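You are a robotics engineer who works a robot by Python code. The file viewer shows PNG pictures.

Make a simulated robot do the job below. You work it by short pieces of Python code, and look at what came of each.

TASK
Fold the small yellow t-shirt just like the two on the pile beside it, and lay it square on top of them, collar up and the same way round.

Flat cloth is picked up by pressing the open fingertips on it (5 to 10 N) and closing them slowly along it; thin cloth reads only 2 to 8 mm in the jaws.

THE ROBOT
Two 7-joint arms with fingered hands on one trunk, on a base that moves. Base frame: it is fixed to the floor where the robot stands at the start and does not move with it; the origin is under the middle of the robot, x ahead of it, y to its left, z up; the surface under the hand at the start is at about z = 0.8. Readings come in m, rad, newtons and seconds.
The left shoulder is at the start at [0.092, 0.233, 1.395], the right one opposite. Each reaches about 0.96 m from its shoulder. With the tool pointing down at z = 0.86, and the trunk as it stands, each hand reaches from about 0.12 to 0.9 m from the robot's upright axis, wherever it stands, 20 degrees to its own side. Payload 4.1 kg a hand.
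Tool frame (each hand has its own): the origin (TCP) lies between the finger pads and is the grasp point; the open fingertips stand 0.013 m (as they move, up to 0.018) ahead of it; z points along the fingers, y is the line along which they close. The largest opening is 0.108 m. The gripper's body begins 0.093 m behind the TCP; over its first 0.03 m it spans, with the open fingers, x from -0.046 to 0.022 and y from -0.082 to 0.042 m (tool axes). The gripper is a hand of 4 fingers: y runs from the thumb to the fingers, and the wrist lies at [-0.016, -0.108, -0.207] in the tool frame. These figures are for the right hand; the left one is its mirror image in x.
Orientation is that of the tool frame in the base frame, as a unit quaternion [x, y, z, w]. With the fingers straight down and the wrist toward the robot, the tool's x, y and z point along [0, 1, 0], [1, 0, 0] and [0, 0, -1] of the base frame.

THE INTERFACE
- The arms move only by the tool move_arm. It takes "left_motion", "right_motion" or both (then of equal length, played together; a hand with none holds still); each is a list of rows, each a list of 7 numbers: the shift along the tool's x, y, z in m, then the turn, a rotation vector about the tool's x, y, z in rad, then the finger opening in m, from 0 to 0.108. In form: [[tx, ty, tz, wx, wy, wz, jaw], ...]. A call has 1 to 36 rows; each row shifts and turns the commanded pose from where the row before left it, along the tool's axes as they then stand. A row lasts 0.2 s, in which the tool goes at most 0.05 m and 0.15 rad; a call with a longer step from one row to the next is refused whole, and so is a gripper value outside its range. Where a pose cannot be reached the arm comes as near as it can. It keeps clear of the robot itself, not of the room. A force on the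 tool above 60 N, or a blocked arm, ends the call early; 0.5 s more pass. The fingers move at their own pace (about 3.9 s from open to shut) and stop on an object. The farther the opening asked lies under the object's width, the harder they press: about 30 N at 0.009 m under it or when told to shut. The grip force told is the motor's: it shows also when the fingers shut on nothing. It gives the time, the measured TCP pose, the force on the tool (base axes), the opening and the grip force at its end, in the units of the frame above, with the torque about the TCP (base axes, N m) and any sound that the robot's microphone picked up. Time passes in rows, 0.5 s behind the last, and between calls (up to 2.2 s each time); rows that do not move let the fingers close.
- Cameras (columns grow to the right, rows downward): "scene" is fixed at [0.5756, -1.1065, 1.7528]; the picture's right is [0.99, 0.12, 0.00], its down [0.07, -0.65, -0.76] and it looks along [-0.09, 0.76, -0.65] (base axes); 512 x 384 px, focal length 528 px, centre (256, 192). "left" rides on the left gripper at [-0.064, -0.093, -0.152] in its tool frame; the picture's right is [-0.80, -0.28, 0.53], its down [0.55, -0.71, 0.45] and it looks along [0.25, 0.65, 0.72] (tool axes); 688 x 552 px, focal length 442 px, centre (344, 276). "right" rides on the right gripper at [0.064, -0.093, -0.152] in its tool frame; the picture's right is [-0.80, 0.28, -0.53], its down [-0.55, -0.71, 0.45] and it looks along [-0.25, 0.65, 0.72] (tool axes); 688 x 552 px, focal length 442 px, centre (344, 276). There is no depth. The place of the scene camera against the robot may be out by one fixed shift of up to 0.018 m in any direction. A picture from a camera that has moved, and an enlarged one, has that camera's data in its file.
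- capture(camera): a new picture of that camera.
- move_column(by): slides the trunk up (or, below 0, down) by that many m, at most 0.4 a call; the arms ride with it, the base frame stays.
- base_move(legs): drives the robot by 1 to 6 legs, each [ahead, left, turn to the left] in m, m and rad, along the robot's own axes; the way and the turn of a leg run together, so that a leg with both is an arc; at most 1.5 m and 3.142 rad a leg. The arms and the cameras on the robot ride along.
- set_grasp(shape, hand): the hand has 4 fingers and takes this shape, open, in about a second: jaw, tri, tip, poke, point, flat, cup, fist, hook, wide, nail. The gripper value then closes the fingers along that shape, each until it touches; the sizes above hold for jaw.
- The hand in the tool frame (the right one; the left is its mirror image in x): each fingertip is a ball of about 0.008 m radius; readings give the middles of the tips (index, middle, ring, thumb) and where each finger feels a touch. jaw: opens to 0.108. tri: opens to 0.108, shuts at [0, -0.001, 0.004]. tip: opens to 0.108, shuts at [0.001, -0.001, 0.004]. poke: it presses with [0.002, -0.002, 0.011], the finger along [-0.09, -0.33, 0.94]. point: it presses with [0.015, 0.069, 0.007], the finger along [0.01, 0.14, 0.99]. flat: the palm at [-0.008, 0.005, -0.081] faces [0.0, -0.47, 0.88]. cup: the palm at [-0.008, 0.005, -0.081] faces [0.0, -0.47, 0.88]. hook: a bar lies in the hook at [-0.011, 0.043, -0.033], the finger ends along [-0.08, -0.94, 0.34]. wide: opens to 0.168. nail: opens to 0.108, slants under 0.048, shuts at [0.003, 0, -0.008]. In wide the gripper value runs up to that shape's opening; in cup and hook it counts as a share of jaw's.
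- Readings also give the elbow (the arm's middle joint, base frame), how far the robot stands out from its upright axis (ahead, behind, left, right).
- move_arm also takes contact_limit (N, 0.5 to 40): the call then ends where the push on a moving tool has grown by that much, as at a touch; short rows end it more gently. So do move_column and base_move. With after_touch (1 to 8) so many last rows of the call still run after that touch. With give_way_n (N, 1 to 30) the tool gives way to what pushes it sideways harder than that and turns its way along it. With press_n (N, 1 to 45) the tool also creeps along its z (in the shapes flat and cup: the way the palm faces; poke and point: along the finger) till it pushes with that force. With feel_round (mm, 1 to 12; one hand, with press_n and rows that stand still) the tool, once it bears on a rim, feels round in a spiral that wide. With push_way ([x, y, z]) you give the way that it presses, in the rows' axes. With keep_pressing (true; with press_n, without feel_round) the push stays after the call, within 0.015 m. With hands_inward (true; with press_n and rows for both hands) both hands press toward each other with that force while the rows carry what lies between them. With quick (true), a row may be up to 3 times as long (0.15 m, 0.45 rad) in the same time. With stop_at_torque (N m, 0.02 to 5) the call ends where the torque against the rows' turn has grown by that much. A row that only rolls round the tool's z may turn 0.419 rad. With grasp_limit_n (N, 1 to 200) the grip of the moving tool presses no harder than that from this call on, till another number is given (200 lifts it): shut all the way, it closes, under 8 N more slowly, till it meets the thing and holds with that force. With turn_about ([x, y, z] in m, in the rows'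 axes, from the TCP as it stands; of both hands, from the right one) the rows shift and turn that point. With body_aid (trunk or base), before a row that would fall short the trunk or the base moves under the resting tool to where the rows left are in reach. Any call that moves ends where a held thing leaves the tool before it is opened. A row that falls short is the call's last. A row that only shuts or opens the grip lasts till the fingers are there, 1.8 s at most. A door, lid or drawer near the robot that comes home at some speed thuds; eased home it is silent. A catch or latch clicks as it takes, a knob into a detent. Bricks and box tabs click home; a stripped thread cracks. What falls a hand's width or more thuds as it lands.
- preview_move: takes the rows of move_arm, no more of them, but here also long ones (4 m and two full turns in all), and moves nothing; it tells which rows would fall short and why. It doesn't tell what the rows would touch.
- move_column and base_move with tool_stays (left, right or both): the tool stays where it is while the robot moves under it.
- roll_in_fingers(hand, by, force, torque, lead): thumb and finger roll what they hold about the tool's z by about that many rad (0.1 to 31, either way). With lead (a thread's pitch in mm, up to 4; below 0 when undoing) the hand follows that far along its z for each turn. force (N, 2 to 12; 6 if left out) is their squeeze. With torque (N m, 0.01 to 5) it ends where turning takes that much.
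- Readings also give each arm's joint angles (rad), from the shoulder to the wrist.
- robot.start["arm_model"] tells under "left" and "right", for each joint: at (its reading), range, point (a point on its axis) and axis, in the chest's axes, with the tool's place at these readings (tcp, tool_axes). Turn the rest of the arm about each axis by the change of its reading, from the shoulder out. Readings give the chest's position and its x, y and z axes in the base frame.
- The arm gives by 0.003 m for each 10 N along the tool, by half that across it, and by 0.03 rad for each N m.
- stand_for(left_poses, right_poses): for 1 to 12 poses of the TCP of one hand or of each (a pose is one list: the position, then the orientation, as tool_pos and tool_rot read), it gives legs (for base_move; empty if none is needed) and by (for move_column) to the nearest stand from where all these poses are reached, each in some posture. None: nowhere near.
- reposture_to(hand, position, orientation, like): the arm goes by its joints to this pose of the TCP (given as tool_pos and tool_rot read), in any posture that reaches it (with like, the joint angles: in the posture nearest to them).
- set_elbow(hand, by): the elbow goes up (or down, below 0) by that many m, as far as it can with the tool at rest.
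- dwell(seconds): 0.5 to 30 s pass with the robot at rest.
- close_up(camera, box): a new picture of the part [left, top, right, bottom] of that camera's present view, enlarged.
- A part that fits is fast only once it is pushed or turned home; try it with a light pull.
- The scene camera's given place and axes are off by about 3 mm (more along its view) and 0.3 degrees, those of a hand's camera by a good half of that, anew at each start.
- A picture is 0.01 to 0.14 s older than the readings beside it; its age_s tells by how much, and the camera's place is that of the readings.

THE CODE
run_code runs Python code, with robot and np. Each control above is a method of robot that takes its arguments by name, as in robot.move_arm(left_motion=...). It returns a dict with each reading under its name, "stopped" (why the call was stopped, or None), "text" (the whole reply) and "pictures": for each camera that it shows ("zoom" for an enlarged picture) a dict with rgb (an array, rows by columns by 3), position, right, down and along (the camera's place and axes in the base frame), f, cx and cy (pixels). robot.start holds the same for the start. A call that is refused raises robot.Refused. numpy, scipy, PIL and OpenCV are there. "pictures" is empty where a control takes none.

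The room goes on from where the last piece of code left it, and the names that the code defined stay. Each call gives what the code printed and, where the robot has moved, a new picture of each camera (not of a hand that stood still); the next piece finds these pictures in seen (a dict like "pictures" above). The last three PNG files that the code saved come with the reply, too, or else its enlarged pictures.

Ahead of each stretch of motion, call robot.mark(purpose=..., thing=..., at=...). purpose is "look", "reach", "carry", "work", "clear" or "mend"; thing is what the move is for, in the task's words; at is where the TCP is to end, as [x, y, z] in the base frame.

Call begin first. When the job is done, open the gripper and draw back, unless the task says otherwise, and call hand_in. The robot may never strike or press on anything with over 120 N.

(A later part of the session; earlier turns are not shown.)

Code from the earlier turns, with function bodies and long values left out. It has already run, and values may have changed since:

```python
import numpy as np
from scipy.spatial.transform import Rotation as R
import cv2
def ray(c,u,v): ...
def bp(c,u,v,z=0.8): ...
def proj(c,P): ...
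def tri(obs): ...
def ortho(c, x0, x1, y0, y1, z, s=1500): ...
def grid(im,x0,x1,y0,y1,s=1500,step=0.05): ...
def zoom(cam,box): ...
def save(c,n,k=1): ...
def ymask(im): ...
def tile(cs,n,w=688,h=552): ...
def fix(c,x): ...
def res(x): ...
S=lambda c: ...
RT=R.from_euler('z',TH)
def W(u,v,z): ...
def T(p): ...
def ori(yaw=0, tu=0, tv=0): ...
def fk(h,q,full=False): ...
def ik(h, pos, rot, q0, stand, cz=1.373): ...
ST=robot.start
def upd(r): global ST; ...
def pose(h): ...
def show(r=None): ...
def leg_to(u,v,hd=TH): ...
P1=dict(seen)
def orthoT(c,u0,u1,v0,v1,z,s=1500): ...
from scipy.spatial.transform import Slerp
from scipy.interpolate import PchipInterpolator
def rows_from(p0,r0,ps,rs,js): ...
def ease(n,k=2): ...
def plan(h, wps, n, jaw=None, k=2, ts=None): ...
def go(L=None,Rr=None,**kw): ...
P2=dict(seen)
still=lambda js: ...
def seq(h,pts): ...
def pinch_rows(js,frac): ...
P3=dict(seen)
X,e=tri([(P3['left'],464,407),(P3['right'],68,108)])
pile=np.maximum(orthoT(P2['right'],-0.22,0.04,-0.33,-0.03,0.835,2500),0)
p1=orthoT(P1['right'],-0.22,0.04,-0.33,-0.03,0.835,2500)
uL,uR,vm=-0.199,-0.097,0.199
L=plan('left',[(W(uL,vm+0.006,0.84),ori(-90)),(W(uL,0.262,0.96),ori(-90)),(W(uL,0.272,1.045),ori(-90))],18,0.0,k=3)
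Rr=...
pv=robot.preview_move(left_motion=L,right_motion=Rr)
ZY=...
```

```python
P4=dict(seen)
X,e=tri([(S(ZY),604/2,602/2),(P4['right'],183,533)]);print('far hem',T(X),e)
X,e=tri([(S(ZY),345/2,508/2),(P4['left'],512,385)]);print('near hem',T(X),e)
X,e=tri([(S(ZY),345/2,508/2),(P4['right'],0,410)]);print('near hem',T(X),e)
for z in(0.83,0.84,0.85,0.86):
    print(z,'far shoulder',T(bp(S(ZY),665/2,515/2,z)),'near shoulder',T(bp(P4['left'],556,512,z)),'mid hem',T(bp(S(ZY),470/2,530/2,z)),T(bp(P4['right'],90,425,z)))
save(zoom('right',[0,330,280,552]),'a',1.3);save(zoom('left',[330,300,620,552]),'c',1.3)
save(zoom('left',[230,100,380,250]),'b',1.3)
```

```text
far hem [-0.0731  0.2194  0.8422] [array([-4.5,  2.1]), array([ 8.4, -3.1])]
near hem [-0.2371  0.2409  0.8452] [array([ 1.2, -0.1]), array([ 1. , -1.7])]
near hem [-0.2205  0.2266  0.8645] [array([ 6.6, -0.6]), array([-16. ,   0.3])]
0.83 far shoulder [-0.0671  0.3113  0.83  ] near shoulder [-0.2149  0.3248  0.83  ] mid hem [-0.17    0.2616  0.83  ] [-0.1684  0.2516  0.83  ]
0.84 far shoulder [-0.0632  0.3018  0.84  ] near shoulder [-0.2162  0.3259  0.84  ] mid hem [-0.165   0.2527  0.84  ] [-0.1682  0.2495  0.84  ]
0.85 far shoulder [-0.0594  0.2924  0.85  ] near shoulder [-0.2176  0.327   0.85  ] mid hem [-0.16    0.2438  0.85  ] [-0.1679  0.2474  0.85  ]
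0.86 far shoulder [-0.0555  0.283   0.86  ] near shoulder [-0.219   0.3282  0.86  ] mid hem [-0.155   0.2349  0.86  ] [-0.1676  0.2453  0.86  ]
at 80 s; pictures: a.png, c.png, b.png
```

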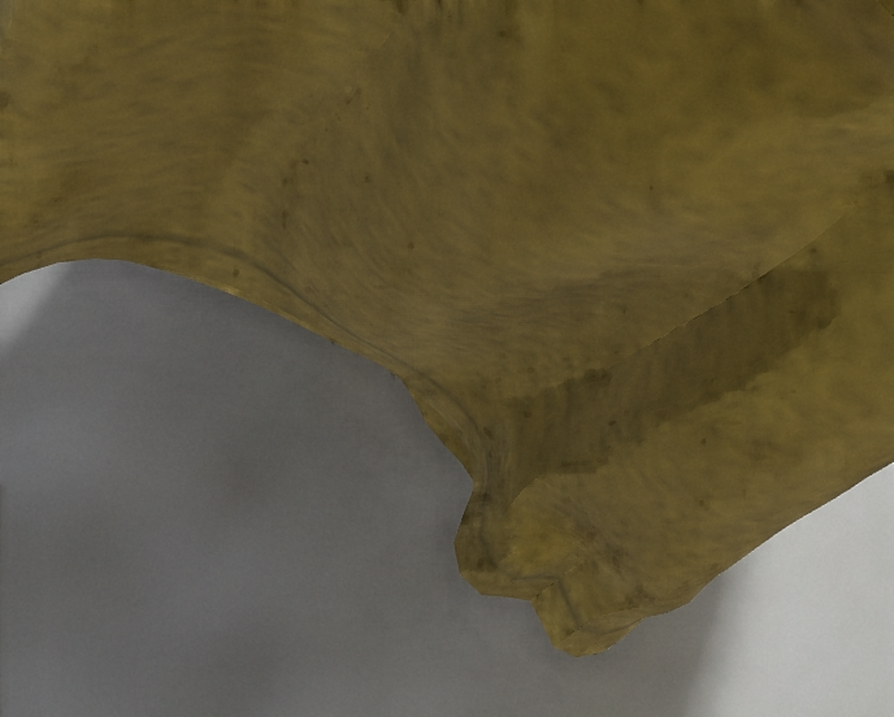

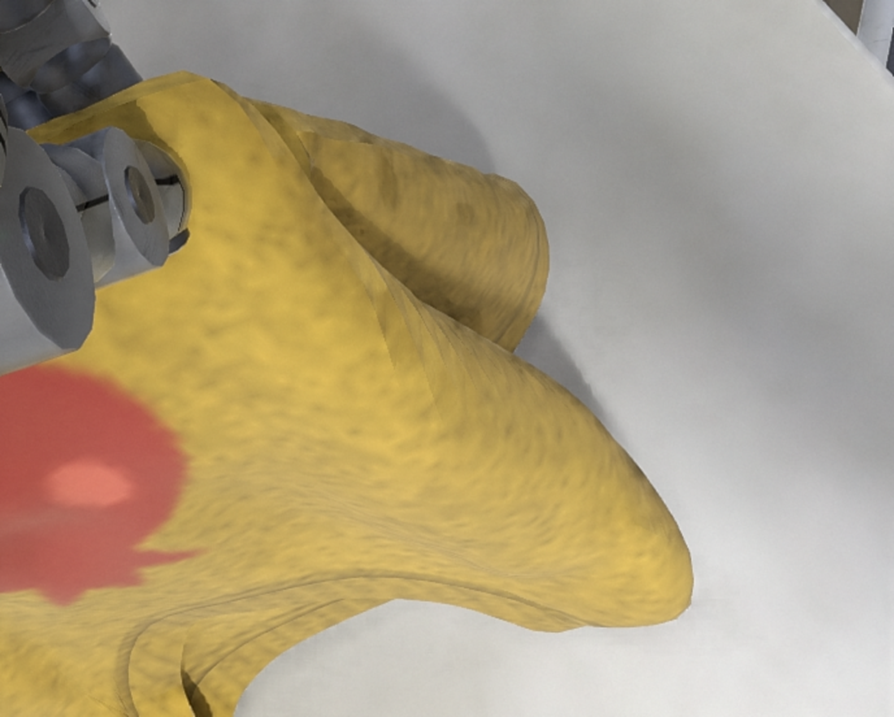

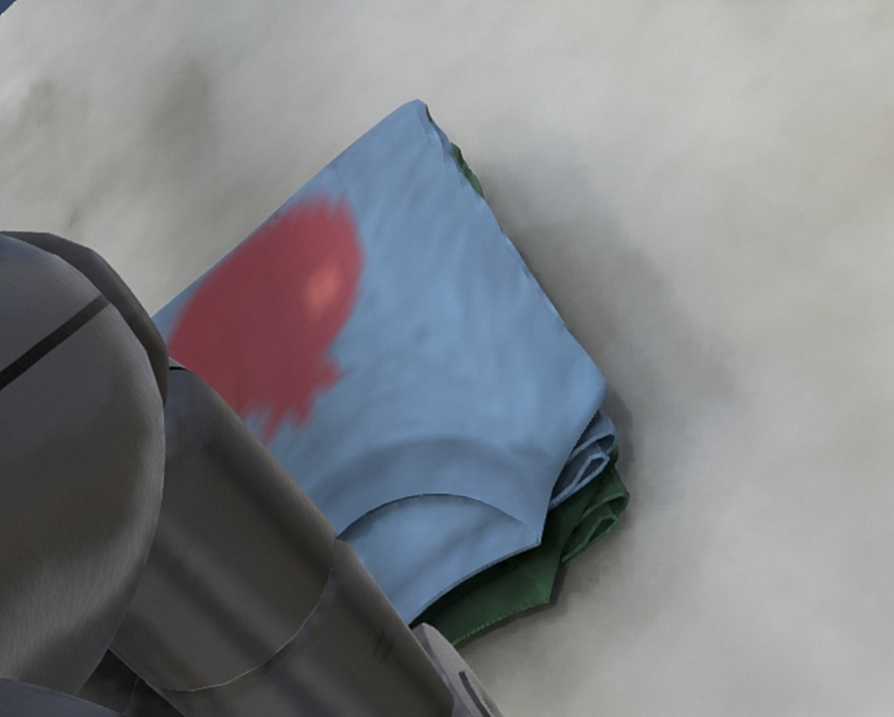

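```python
PH=3.3
def axis_u(v): return -0.0785-np.tan(np.radians(PH))*(v+0.28)
def hands(v,z,t,du=0,dv=0,half=0.052):
    c=np.array([axis_u(v)+du,v+dv,z]);Q=R.from_euler('z',PH,degrees=True);Qw=RT*Q*RT.inv()
    return (W(*(c+Q.apply([-half,0.002,0]))),Qw*ori(-90,0,t)),(W(*(c+Q.apply([half,-0.002,0]))),Qw*ori(90,0,t))
land=[(-0.025,1.014,10),(-0.12,1.010,22),(-0.20,0.945,28),(-0.25,0.897,30),(-0.282,0.868,30)]
DU,DV=0.052,-0.25
L=plan('left',[hands(*p,-DU,-DV)[0] for p in land],24,0.0);Rr=plan('right',[hands(*p,-DU,-DV)[1] for p in land],24,0.0)
pv=robot.preview_move(left_motion=L,right_motion=Rr);print(pv['text'])
print(T([*ST['robot x, y, heading'][:2],0]))
```

```text
every row is in reach
left fingertips at the last pose, as now bent (base frame): [[0.226, -0.479, 0.859], [0.238, -0.479, 0.86], [0.255, -0.481, 0.862], [0.228, -0.465, 0.869]]
right fingertips at the last pose, as now bent (base frame): [[0.328, -0.479, 0.871], [0.343, -0.483, 0.87], [0.359, -0.492, 0.871], [0.329, -0.495, 0.864]]
[-0.647   0.1717  0.    ]
at 80 s; pictures: scene
```

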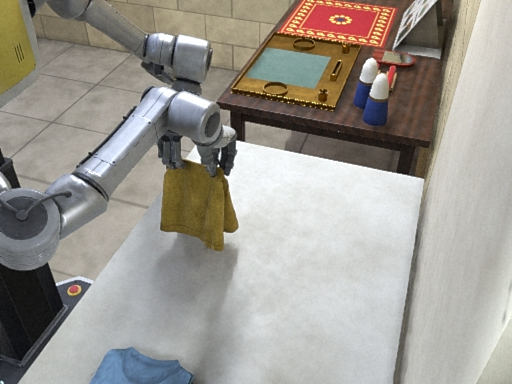

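```python
robot.mark(purpose='carry',thing='small yellow t-shirt',at=W(-0.0955+DU,0.268+DV,1.041).tolist())
r=upd(robot.base_move(legs=[[DU,DV,0.0]]));show()
ZY=zoom('scene',[50,200,290,384]);save(ZY,'b',2)
```

```text
stopped None clock 82.5 base [-0.1821, -0.4241, -0.223] chest [-0.1752, -0.4263, 1.3738]
left uvz [-0.149   0.0238  1.0424] z [ 0.01  0.   -1.  ] y [-0. -1. -0.] F [ 1.5 -0.1  1. ] w 0.0086 gf 29.8 q [0.407, 0.628, -0.51, 2.353, 1.199, -1.564, -0.365]
right uvz [-0.045   0.0199  1.0414] z [-0. -0. -1.] y [-0.01  1.   -0.  ] F [ 0.9 -1.4 -2.2] w 0.0036 gf 30.1 q [0.997, 0.44, -1.049, 1.826, 1.216, -1.134, -0.175]
at 83 s; pictures: scene, right, left, b.png
```

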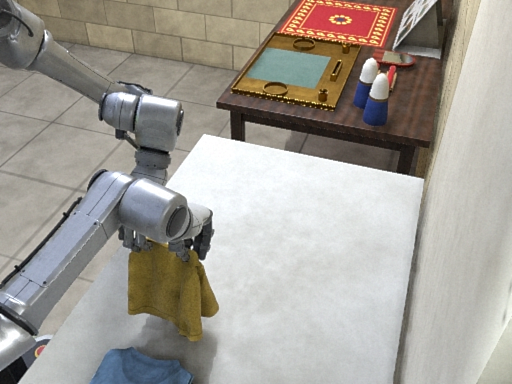

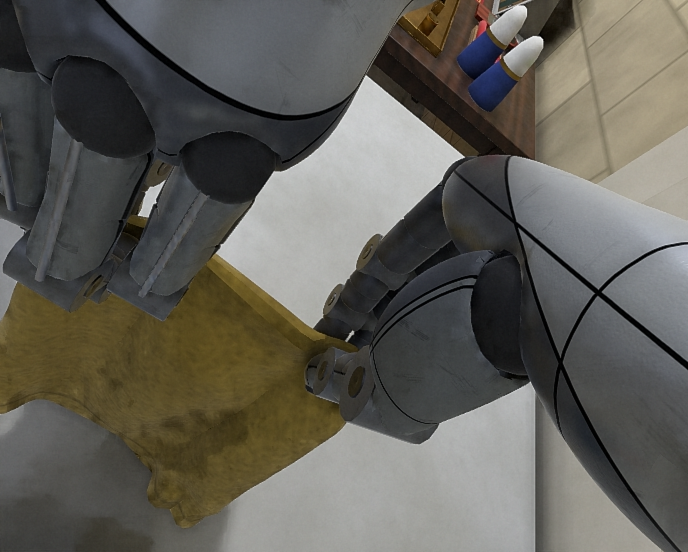

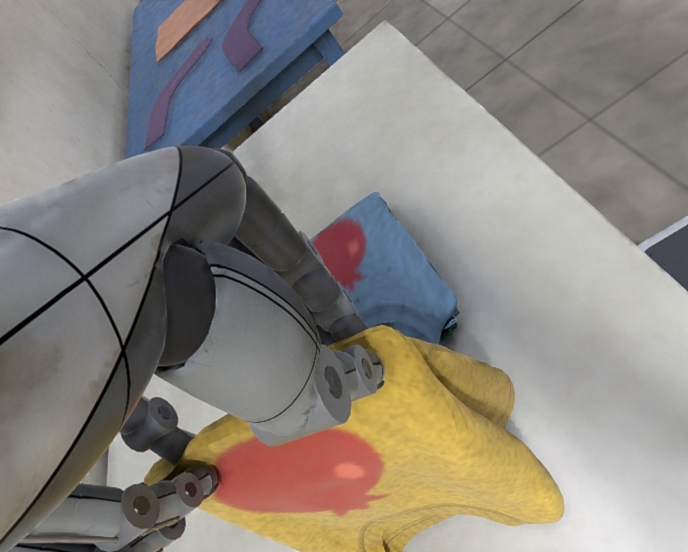

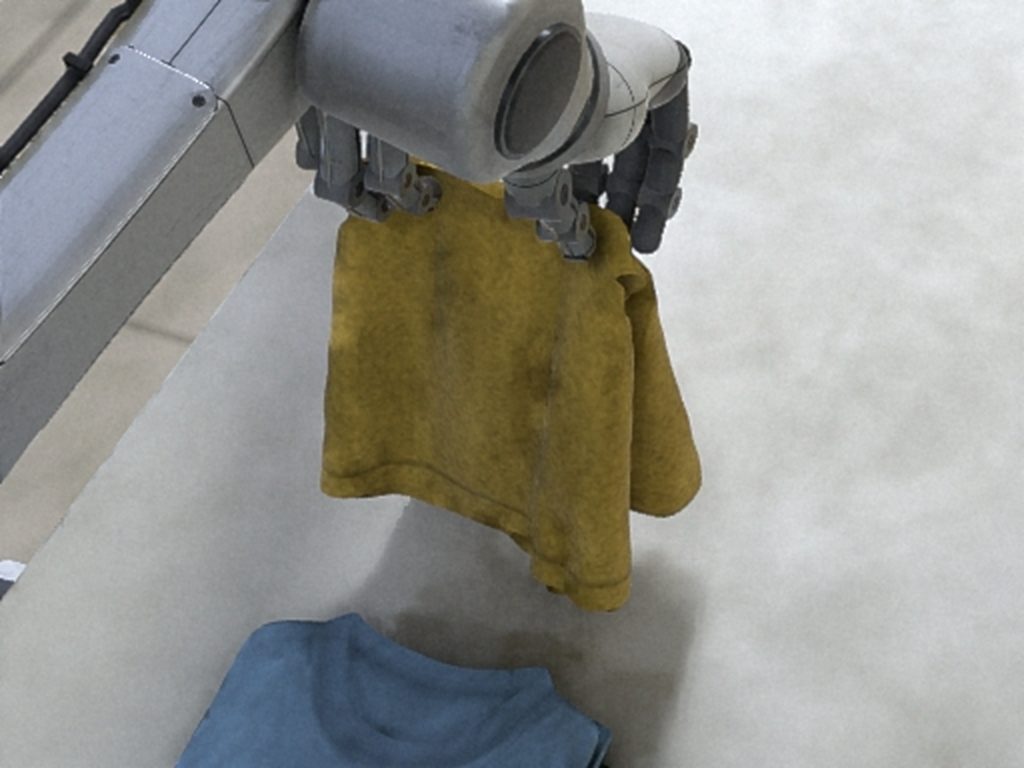

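```python
land=[(-0.02,1.014,8),(-0.115,1.008,20),(-0.16,0.978,25),(-0.195,0.947,28)]
L=plan('left',[hands(*p)[0] for p in land],20,0.0);Rr=plan('right',[hands(*p)[1] for p in land],20,0.0)
pv=robot.preview_move(left_motion=L,right_motion=Rr);print(pv['text'])
if pv['text'].startswith('every row'):
    robot.mark(purpose='carry',thing='small yellow t-shirt',at=hands(*land[-1])[1][0].tolist())
    r=go(L,Rr)
    ZY=zoom('scene',[60,264,220,384]);save(ZY,'b',2)
```

```text
every row is in reach
left fingertips at the last pose, as now bent (base frame): [[0.236, -0.648, 0.938], [0.248, -0.649, 0.939], [0.265, -0.651, 0.942], [0.238, -0.634, 0.948]]
right fingertips at the last pose, as now bent (base frame): [[0.337, -0.648, 0.949], [0.353, -0.652, 0.948], [0.369, -0.661, 0.95], [0.339, -0.664, 0.943]]
stopped None clock 90.3 base [-0.1821, -0.424, -0.223] chest [-0.1756, -0.4291, 1.374]
left uvz [-0.1354 -0.196   0.9466] z [-0.03  0.47 -0.88] y [ 0.05 -0.88 -0.47] F [1.5 0.1 0.2] w 0.0062 gf 29.6 q [0.899, 0.134, -1.208, 1.724, 0.883, -1.592, 0.077]
right uvz [-0.0312 -0.1936  0.9473] z [-0.03  0.47 -0.88] y [-0.05  0.88  0.47] F [ 1.9 -0.1 -2.9] w 0.0036 gf 30.3 q [0.539, 0.737, -0.653, 1.625, 1.93, -1.052, -1.234]
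at 90 s; pictures: scene, right, left, b.png
```

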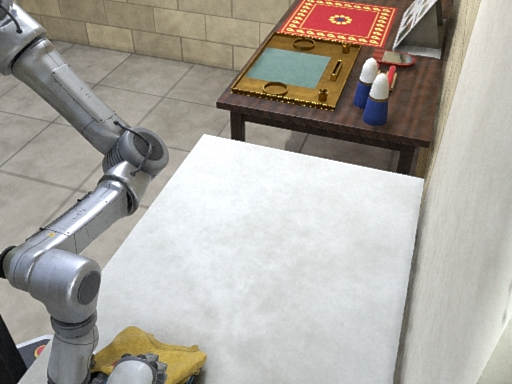

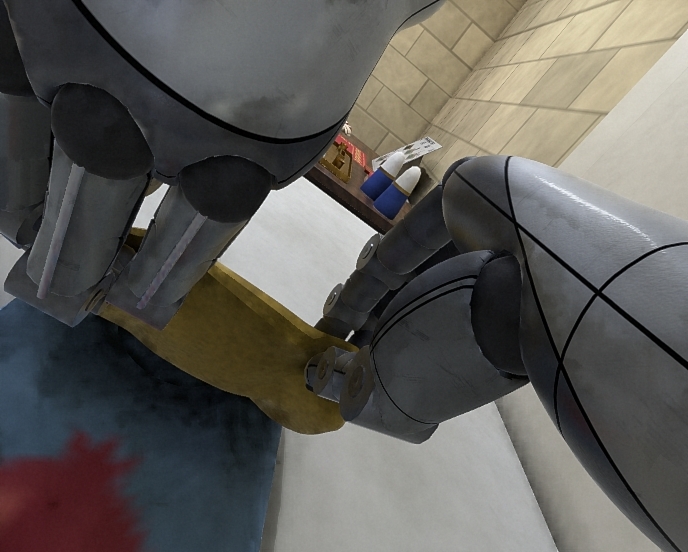

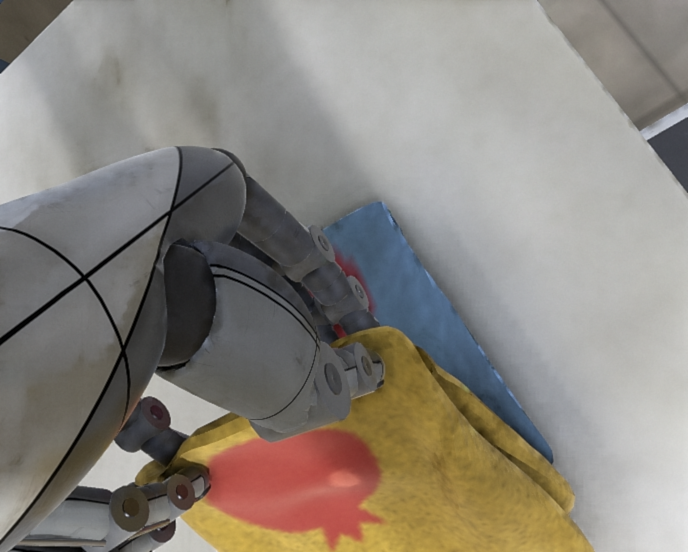

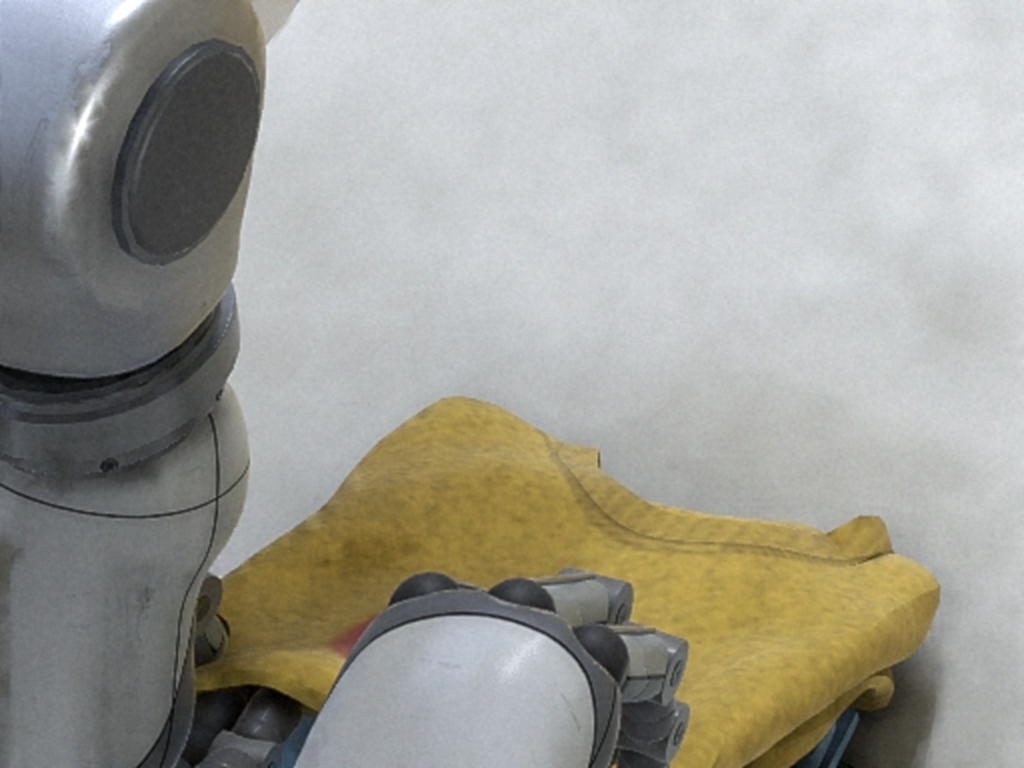

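```python
land=[(-0.245,0.90,30),(-0.278,0.868,32)]
L=plan('left',[hands(*p)[0] for p in land],11,0.0);Rr=plan('right',[hands(*p)[1] for p in land],11,0.0)
pv=robot.preview_move(left_motion=L,right_motion=Rr);print(pv['text'])
if pv['text'].startswith('every row'):
    robot.mark(purpose='carry',thing='small yellow t-shirt',at=hands(*land[-1])[1][0].tolist())
    r=go(L,Rr)
    ZY=zoom('scene',[60,264,220,384]);save(ZY,'b',2)
    cl=robot.capture(camera='left')['pictures']['left'];cr=robot.capture(camera='right')['pictures']['right']
    def outline(c,fixc=False):
        c=S(c) if fixc else c;im=np.ascontiguousarray(c['rgb']).copy()
        pts=[(-0.177,-0.10),(-0.165,-0.289),(-0.08,-0.293),(0.008,-0.281),(-0.001,-0.092),(-0.045,-0.07),(-0.095,-0.083),(-0.142,-0.074),(-0.177,-0.10)]
        for a,b in zip(pts[:-1],pts[1:]):
            pa,pb=proj(c,W(*a,0.835)),proj(c,W(*b,0.835));cv2.line(im,tuple(int(x) for x in pa),tuple(int(x) for x in pb),(255,0,255),1)
        return im
    save(np.hstack([outline(cl),outline(cr)]),'a');save(outline(ZY,True),'c',1.5)
```

```text
every row is in reach
left fingertips at the last pose, as now bent (base frame): [[0.218, -0.728, 0.858], [0.236, -0.73, 0.86], [0.251, -0.732, 0.864], [0.225, -0.716, 0.87]]
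right fingertips at the last pose, as now bent (base frame): [[0.324, -0.731, 0.87], [0.34, -0.734, 0.87], [0.356, -0.743, 0.87], [0.326, -0.746, 0.864]]
stopped None clock 93.4 base [-0.1821, -0.424, -0.223] chest [-0.1759, -0.43, 1.3746]
left uvz [-0.1307 -0.278   0.868 ] z [-0.02  0.53 -0.85] y [ 0.05 -0.84 -0.53] F [ 1.5  0.3 -1.5] w 0.0062 gf 29.3 q [1.087, -0.11, -1.492, 1.232, 1.035, -1.286, 0.086]
right uvz [-0.0259 -0.2773  0.8676] z [-0.04  0.53 -0.85] y [-0.05  0.85  0.53] F [0.6 3.3 1.2] w 0.0036 gf 30.4 q [0.508, 0.674, -0.564, 1.204, 2.079, -1.286, -1.641]
at 94 s; pictures: scene, right, left, b.png, a.png, c.png
```

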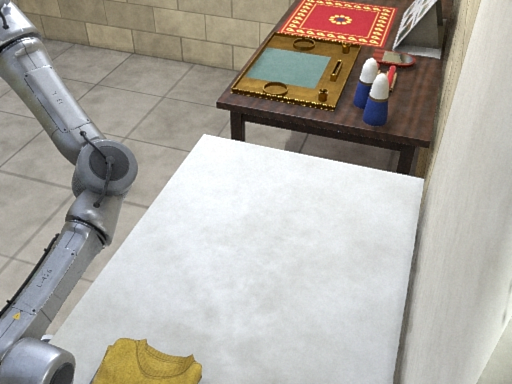

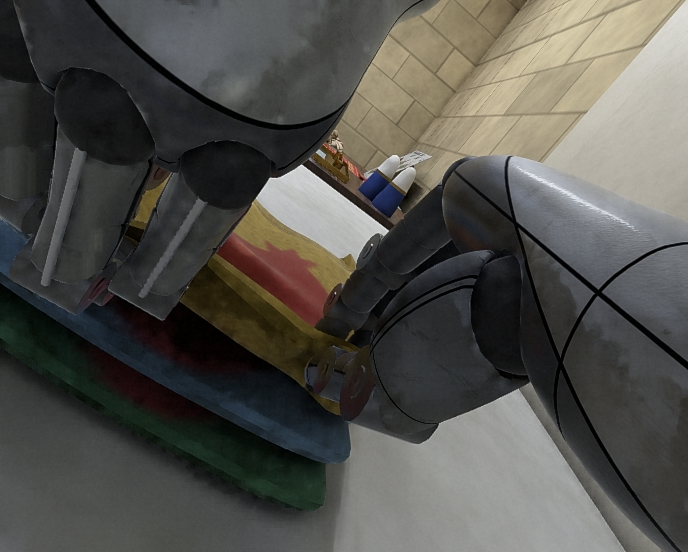

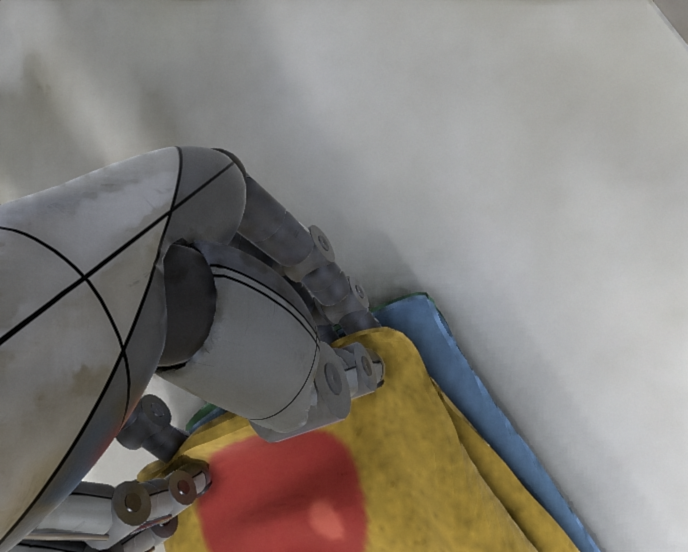

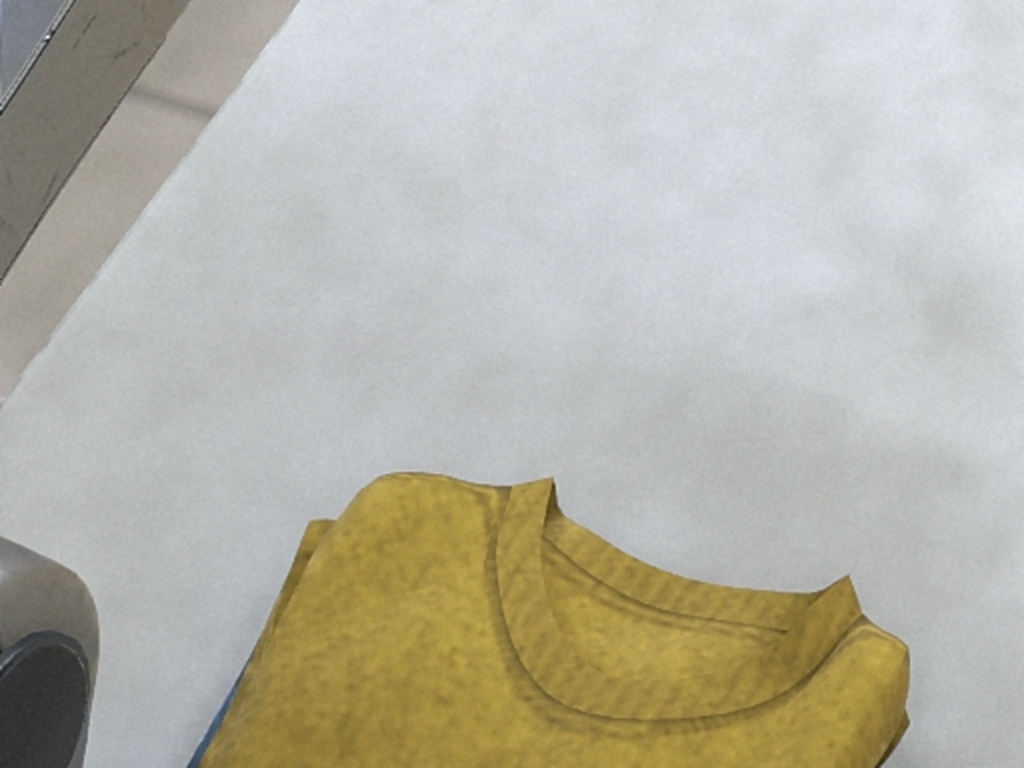

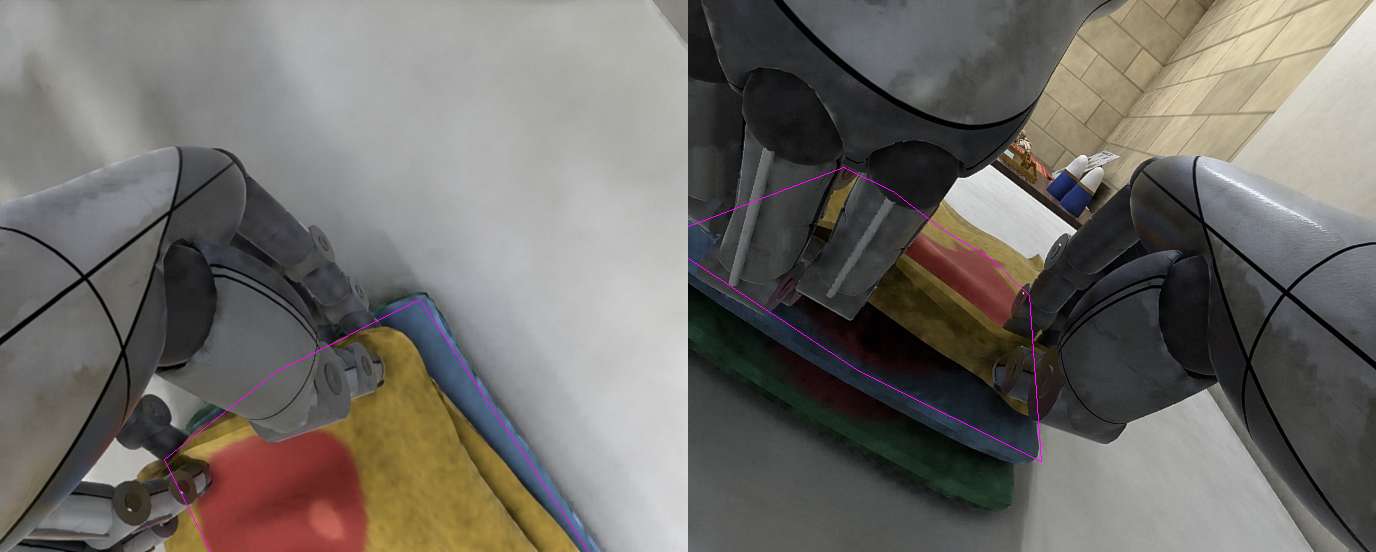

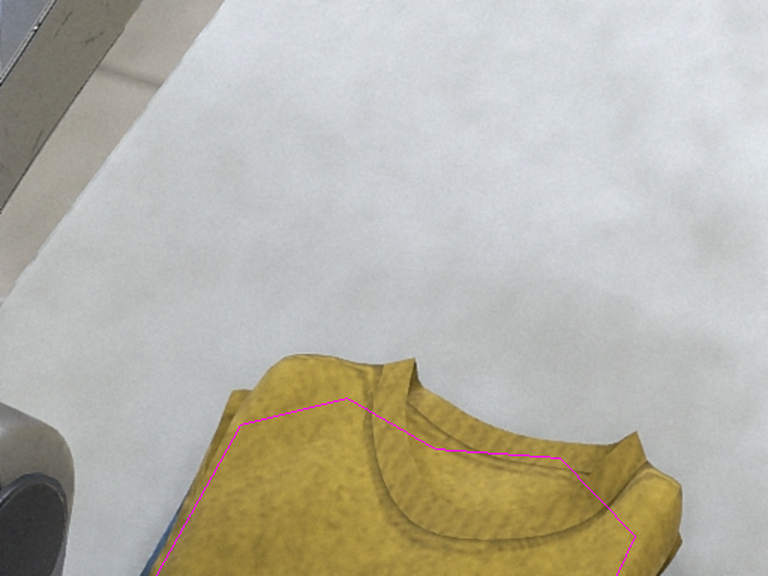

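```python
for z in(0.84,0.85,0.86,0.87):
    print(z,[np.round(T(bp(S(ZY),a/2,b/2,z))[:2],3).tolist() for a,b in[(552,478),(850,577),(385,478),(905,650),(310,521),(908,720),(640,720)]])
cl2=zoom('left',[380,280,688,552]);save(cl2,'a',1.3)
for z in(0.84,0.85,0.86):print(z,[np.round(T(bp(cl,a,b,z))[:2],3).tolist() for a,b in[(580,550),(523,550),(440,390),(410,335),(325,520)]])
X,e=tri([(cl,325,520),(S(ZY),*proj(S(ZY),bp(cl,325,520,0.86)))]);
save(zoom('right',[200,180,400,440]),'b',1.3)
```

```text
0.84 [[-0.122, -0.05], [-0.018, -0.051], [-0.172, -0.068], [0.008, -0.069], [-0.186, -0.09], [0.018, -0.09], [-0.057, -0.116]]
0.85 [[-0.118, -0.056], [-0.015, -0.057], [-0.167, -0.073], [0.011, -0.074], [-0.181, -0.095], [0.021, -0.095], [-0.053, -0.121]]
0.86 [[-0.113, -0.062], [-0.012, -0.063], [-0.162, -0.079], [0.014, -0.08], [-0.176, -0.1], [0.024, -0.1], [-0.049, -0.126]]
0.87 [[-0.109, -0.067], [-0.008, -0.068], [-0.157, -0.084], [0.017, -0.085], [-0.171, -0.105], [0.027, -0.105], [-0.046, -0.131]]
0.84 [[-0.171, -0.166], [-0.15, -0.173], [-0.153, -0.249], [-0.154, -0.277], [-0.07, -0.217]]
0.85 [[-0.172, -0.172], [-0.152, -0.179], [-0.155, -0.25], [-0.156, -0.277], [-0.076, -0.221]]
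0.86 [[-0.174, -0.177], [-0.154, -0.184], [-0.157, -0.252], [-0.158, -0.277], [-0.082, -0.224]]
at 97 s; pictures: a.png, b.png
```

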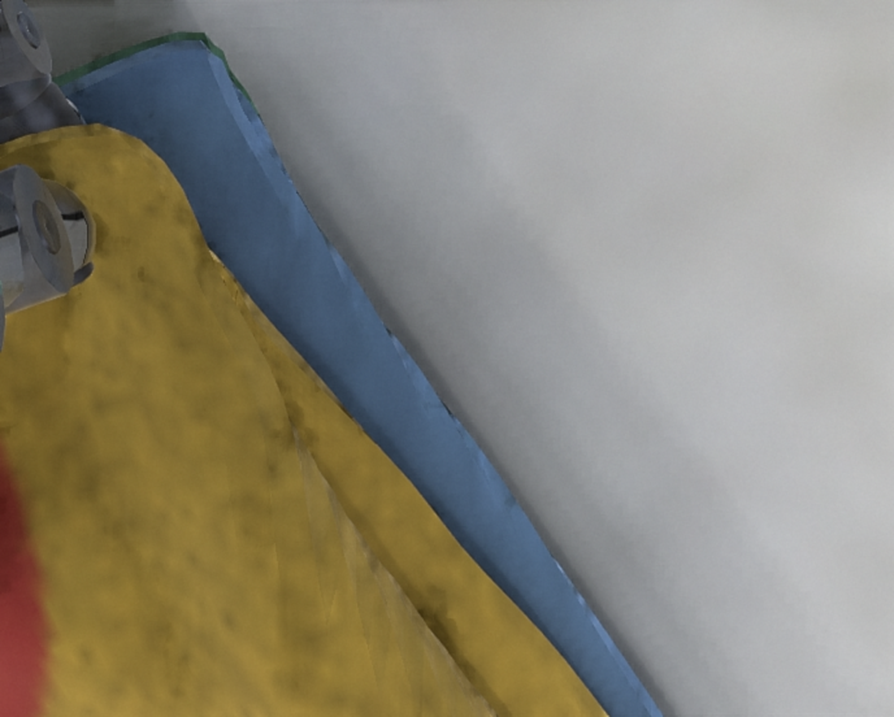

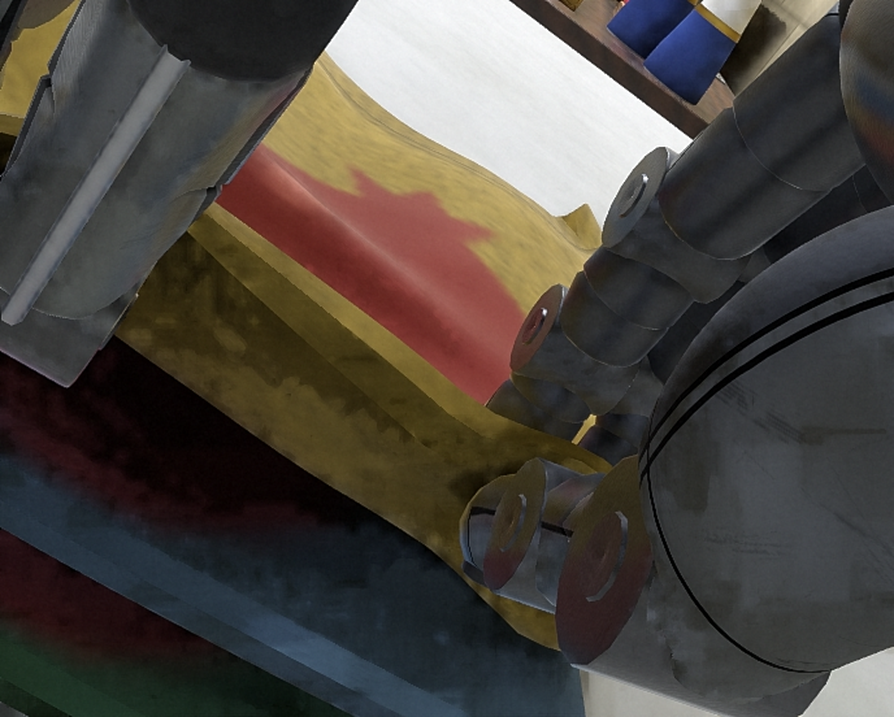

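```python
ZRr=zoom('right',[200,180,400,440])
X,e=tri([(ZRr,584/1.3,204/1.3),(S(ZY),425,288.5)]);print('far neck tip',T(X),e)
X,e=tri([(ZRr,355/1.3,170/1.3),(cl,*proj(cl,bp(ZRr,355/1.3,170/1.3,0.862)))]);print(T(X))
for z in(0.855,0.865,0.875):print(z,'crown',[np.round(T(bp(ZRr,a/1.3,b/1.3,z))[:2],3).tolist() for a,b in[(355,170),(428,192),(492,236)]],'neck scoop',np.round(T(bp(S(ZY),320,360,z))[:2],3))
save(orthoT(S(ZY),-0.24,0.08,-0.2,0.0,0.862,3000),'a')
```

```text
far neck tip [-0.0121 -0.0627  0.8612] [array([1., 2.]), array([-1.2, -1.1])]
[-0.0787 -0.1751  0.862 ]
0.855 crown [[-0.079, -0.153], [-0.06, -0.132], [-0.039, -0.131]] neck scoop [-0.051 -0.124]
0.865 crown [[-0.079, -0.185], [-0.062, -0.166], [-0.044, -0.165]] neck scoop [-0.048 -0.129]
0.875 crown [[-0.079, -0.216], [-0.064, -0.2], [-0.048, -0.198]] neck scoop [-0.044 -0.134]
at 99 s; pictures: a.png
```

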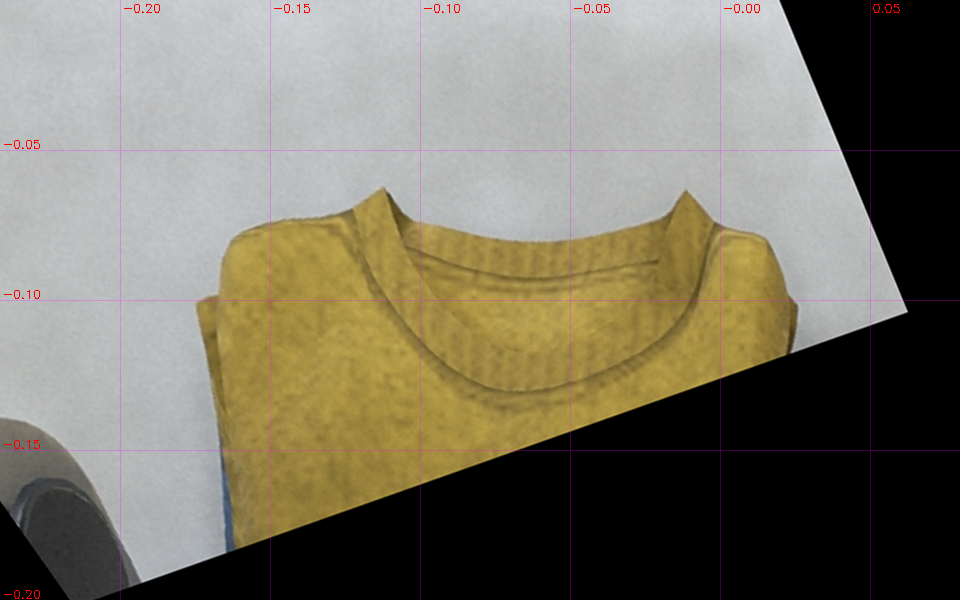

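```python
PH0=PH;PH=6.5
def hands2(u,v,z,t,half=0.052):
    c=np.array([u,v,z]);Q=R.from_euler('z',PH,degrees=True);Qw=RT*Q*RT.inv()
    return (W(*(c+Q.apply([-half,0.002,0]))),Qw*ori(-90,0,t)),(W(*(c+Q.apply([half,-0.002,0]))),Qw*ori(90,0,t))
land=[(-0.0815,-0.282,0.867,32),(-0.083,-0.2855,0.862,32)]
L=plan('left',[hands2(*p)[0] for p in land],5,0.0,k=1);Rr=plan('right',[hands2(*p)[1] for p in land],5,0.0,k=1)
pv=robot.preview_move(left_motion=L,right_motion=Rr);print(pv['text'])
if pv['text'].startswith('every row'):
    robot.mark(purpose='carry',thing='small yellow t-shirt',at=hands2(*land[-1])[1][0].tolist())
    r=go(L,Rr)
    ZY=zoom('scene',[60,264,220,384]);save(orthoT(S(ZY),-0.24,0.08,-0.2,0.0,0.862,3000),'a')
```

```text
every row is in reach
left fingertips at the last pose, as now bent (base frame): [[0.211, -0.738, 0.852], [0.229, -0.74, 0.854], [0.245, -0.739, 0.858], [0.218, -0.727, 0.863]]
right fingertips at the last pose, as now bent (base frame): [[0.317, -0.734, 0.864], [0.333, -0.737, 0.864], [0.349, -0.745, 0.865], [0.32, -0.749, 0.858]]
stopped None clock 103.4 base [-0.1821, -0.424, -0.223] chest [-0.176, -0.4298, 1.3742]
left uvz [-0.1346 -0.2894  0.8621] z [-0.06  0.53 -0.85] y [ 0.1  -0.84 -0.53] F [1.3 1.  0.7] w 0.0062 gf 30.1 q [1.166, -0.133, -1.593, 1.194, 1.134, -1.189, 0.182]
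right uvz [-0.031  -0.2815  0.862 ] z [-0.05  0.53 -0.85] y [-0.1   0.84  0.53] F [ 1.6 -1.1  2.3] w 0.0036 gf 29.7 q [0.522, 0.663, -0.569, 1.161, 2.079, -1.34, -1.689]
at 104 s; pictures: scene, right, left, a.png
```

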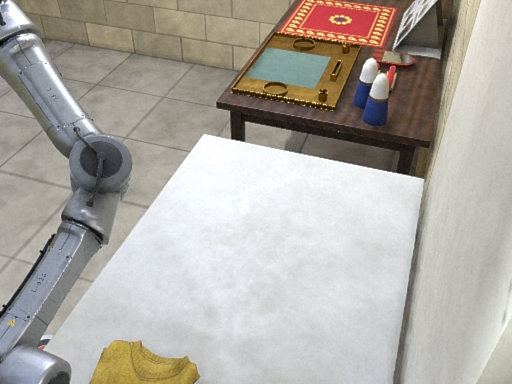

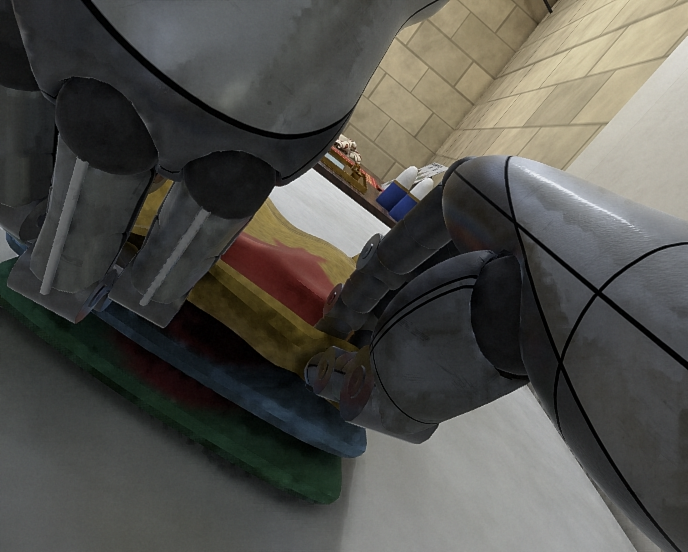

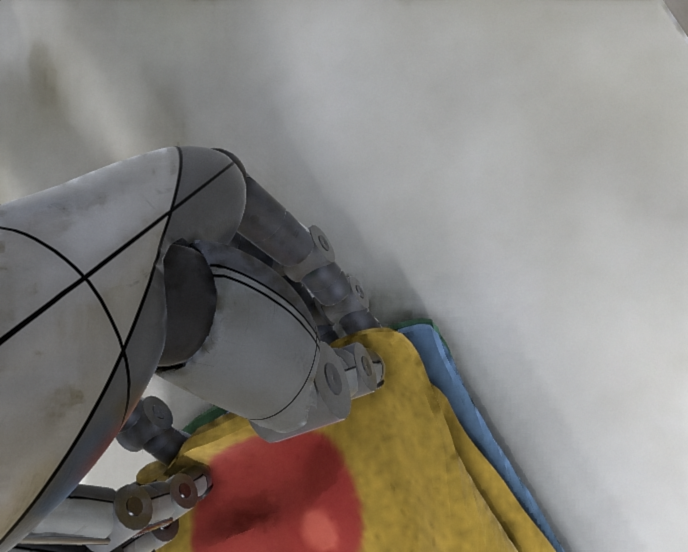

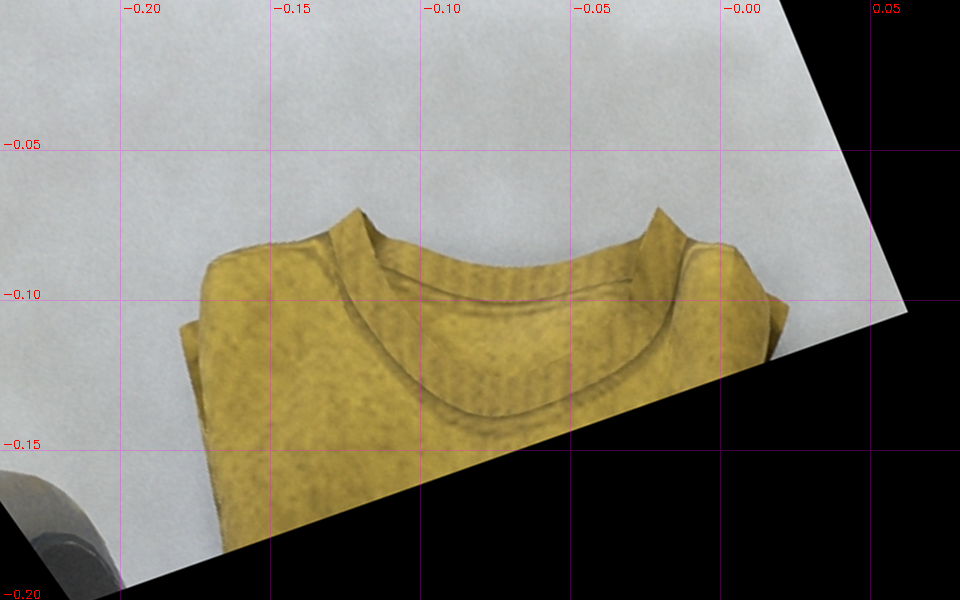

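```python
rel=[(0,0,0.026),(0,0,0.026),(-0.003,0.002,0.032),(-0.010,0.007,0.038),(-0.020,0.016,0.044),(-0.030,0.030,0.05),(-0.037,0.05,0.055)]
ptsL=[];ptsR=[]
for dv,dz,j in rel:
    a,b=hands2(-0.083,-0.2855+dv,0.862+dz,32);ptsL.append((*a,j));ptsR.append((*b,j))
def tail(start,wps,n,j0):
    P=np.array([start[0]]+[w[0] for w in wps]);Rs=R.concatenate([start[1]]+[w[1] for w in wps])
    d=np.linalg.norm(np.diff(P,axis=0),axis=1);ts=np.r_[0,np.cumsum(d)]/d.sum()
    w=np.ones(n);w[0]=0.8;w[-2:]=[0.66,0.33];s=np.clip(np.cumsum(w)/w.sum(),0,ts[-1])
    return [(p,q,min(0.1,j0+0.005*(i+1))) for i,(p,q) in enumerate(zip(PchipInterpolator(ts,P)(s),Slerp(ts,Rs)(s)))]
ptsL+=tail(ptsL[-1],[(W(-0.135,-0.29,0.97),ori(-86,0,24)),(W(-0.11,-0.15,1.02),ori(-86,0,10)),(W(-0.08,0.0,1.03),ori(-86,0,0))],12,0.055)
ptsR+=tail(ptsR[-1],[(W(-0.02,-0.36,0.97),ori(93,0,18)),(W(-0.01,-0.39,1.02),ori(90,0,0))],12,0.055)
L=seq('left',ptsL);Rr=seq('right',ptsR)
pv=robot.preview_move(left_motion=L,right_motion=Rr);print(pv['text'])
if pv['text'].startswith('every row'):
    robot.mark(purpose='clear',thing='small yellow t-shirt',at=W(-0.01,-0.39,1.02).tolist())
    r=go(L,Rr)
```

```text
every row is in reach
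left fingertips at the last pose, as now bent (base frame): [[0.327, -0.47, 1.025], [0.345, -0.472, 1.026], [0.362, -0.471, 1.029], [0.335, -0.455, 1.028]]
right fingertips at the last pose, as now bent (base frame): [[0.315, -0.845, 1.016], [0.331, -0.85, 1.016], [0.346, -0.858, 1.02], [0.316, -0.862, 1.019]]
stopped None clock 110.4 base [-0.1821, -0.424, -0.223] chest [-0.1754, -0.4283, 1.3746]
left uvz [-0.0805  0.0003  1.0289] z [-0. -0. -1.] y [ 0.08 -1.    0.  ] F [0.3 0.3 0.3] w 0.1022 gf 0.1 q [1.143, 1.011, -1.449, 2.164, 1.328, -0.674, -0.113]
right uvz [-0.0096 -0.3908  1.0197] z [ 0.  0. -1.] y [0. 1. 0.] F [-0.4 -0.6 -1.7] w 0.1019 gf 0.1 q [0.661, 1.098, -0.679, 1.745, 1.785, -1.236, -1.014]
at 110 s; pictures: scene, right, left
```

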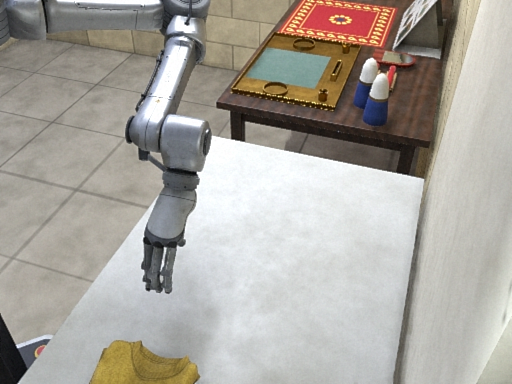

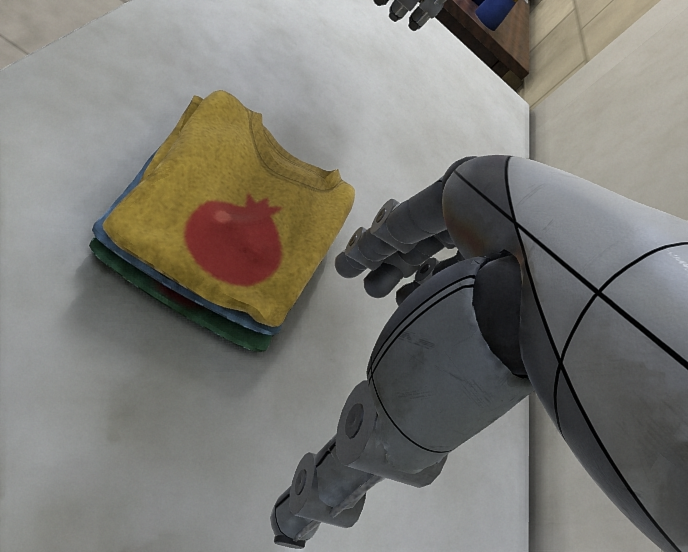

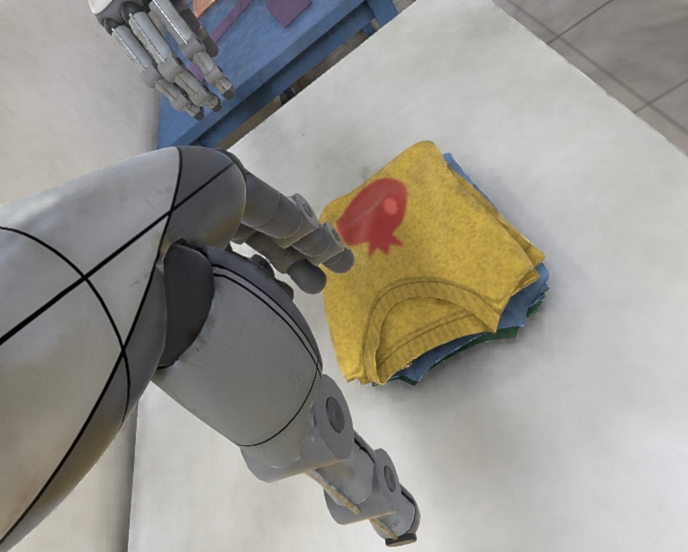

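```python
ZA=zoom('right',[60,70,380,370]);ZB=zoom('left',[300,120,580,400]);save(ZA,'a',1.5);save(ZB,'b',1.5)
P5=dict(seen)
for n,a,b in[('highlight',(223,216),(390,206)),('near neck',(261,113),(496,333)),('far neck',(337,169),(379,386)),('near hem',(194,96),(544,255)),('crown',(267,198),(388,255))]:
    X,e=tri([(P5['right'],*a),(P5['left'],*b)]);print(n,T(X),e)
ims=[]
for c in(ZA,ZB):
    im=orthoT(c,-0.23,0.06,-0.34,-0.03,0.853,2400)
    pts=[(-0.177,-0.10),(-0.165,-0.289),(-0.08,-0.293),(0.008,-0.281),(-0.001,-0.092),(-0.045,-0.07),(-0.095,-0.083),(-0.142,-0.074),(-0.177,-0.10)]
    cv2.polylines(im,[np.array([[(u+0.23)*2400,(-0.03-v)*2400] for u,v in pts],np.int32)],False,(0,255,255),1);ims.append(im)
save(np.hstack(ims),'c')
```

```text
highlight [-0.0916 -0.2323  0.8693] [array([-1.4, -0.7]), array([-1.1,  0.8])]
near neck [-0.1247 -0.067   0.8543] [array([-0.6, -0.3]), array([-0.8,  0.5])]
far neck [-0.0212 -0.069   0.858 ] [array([-0.,  0.]), array([0., 0.])]
near hem [-0.1846 -0.1089  0.8527] [array([-1.3, -1. ]), array([-1.6,  1.3])]
crown [-0.07   -0.181   0.8659] [array([-1.7, -0.7]), array([-1.5,  0.9])]
at 110 s; pictures: a.png, b.png, c.png
```

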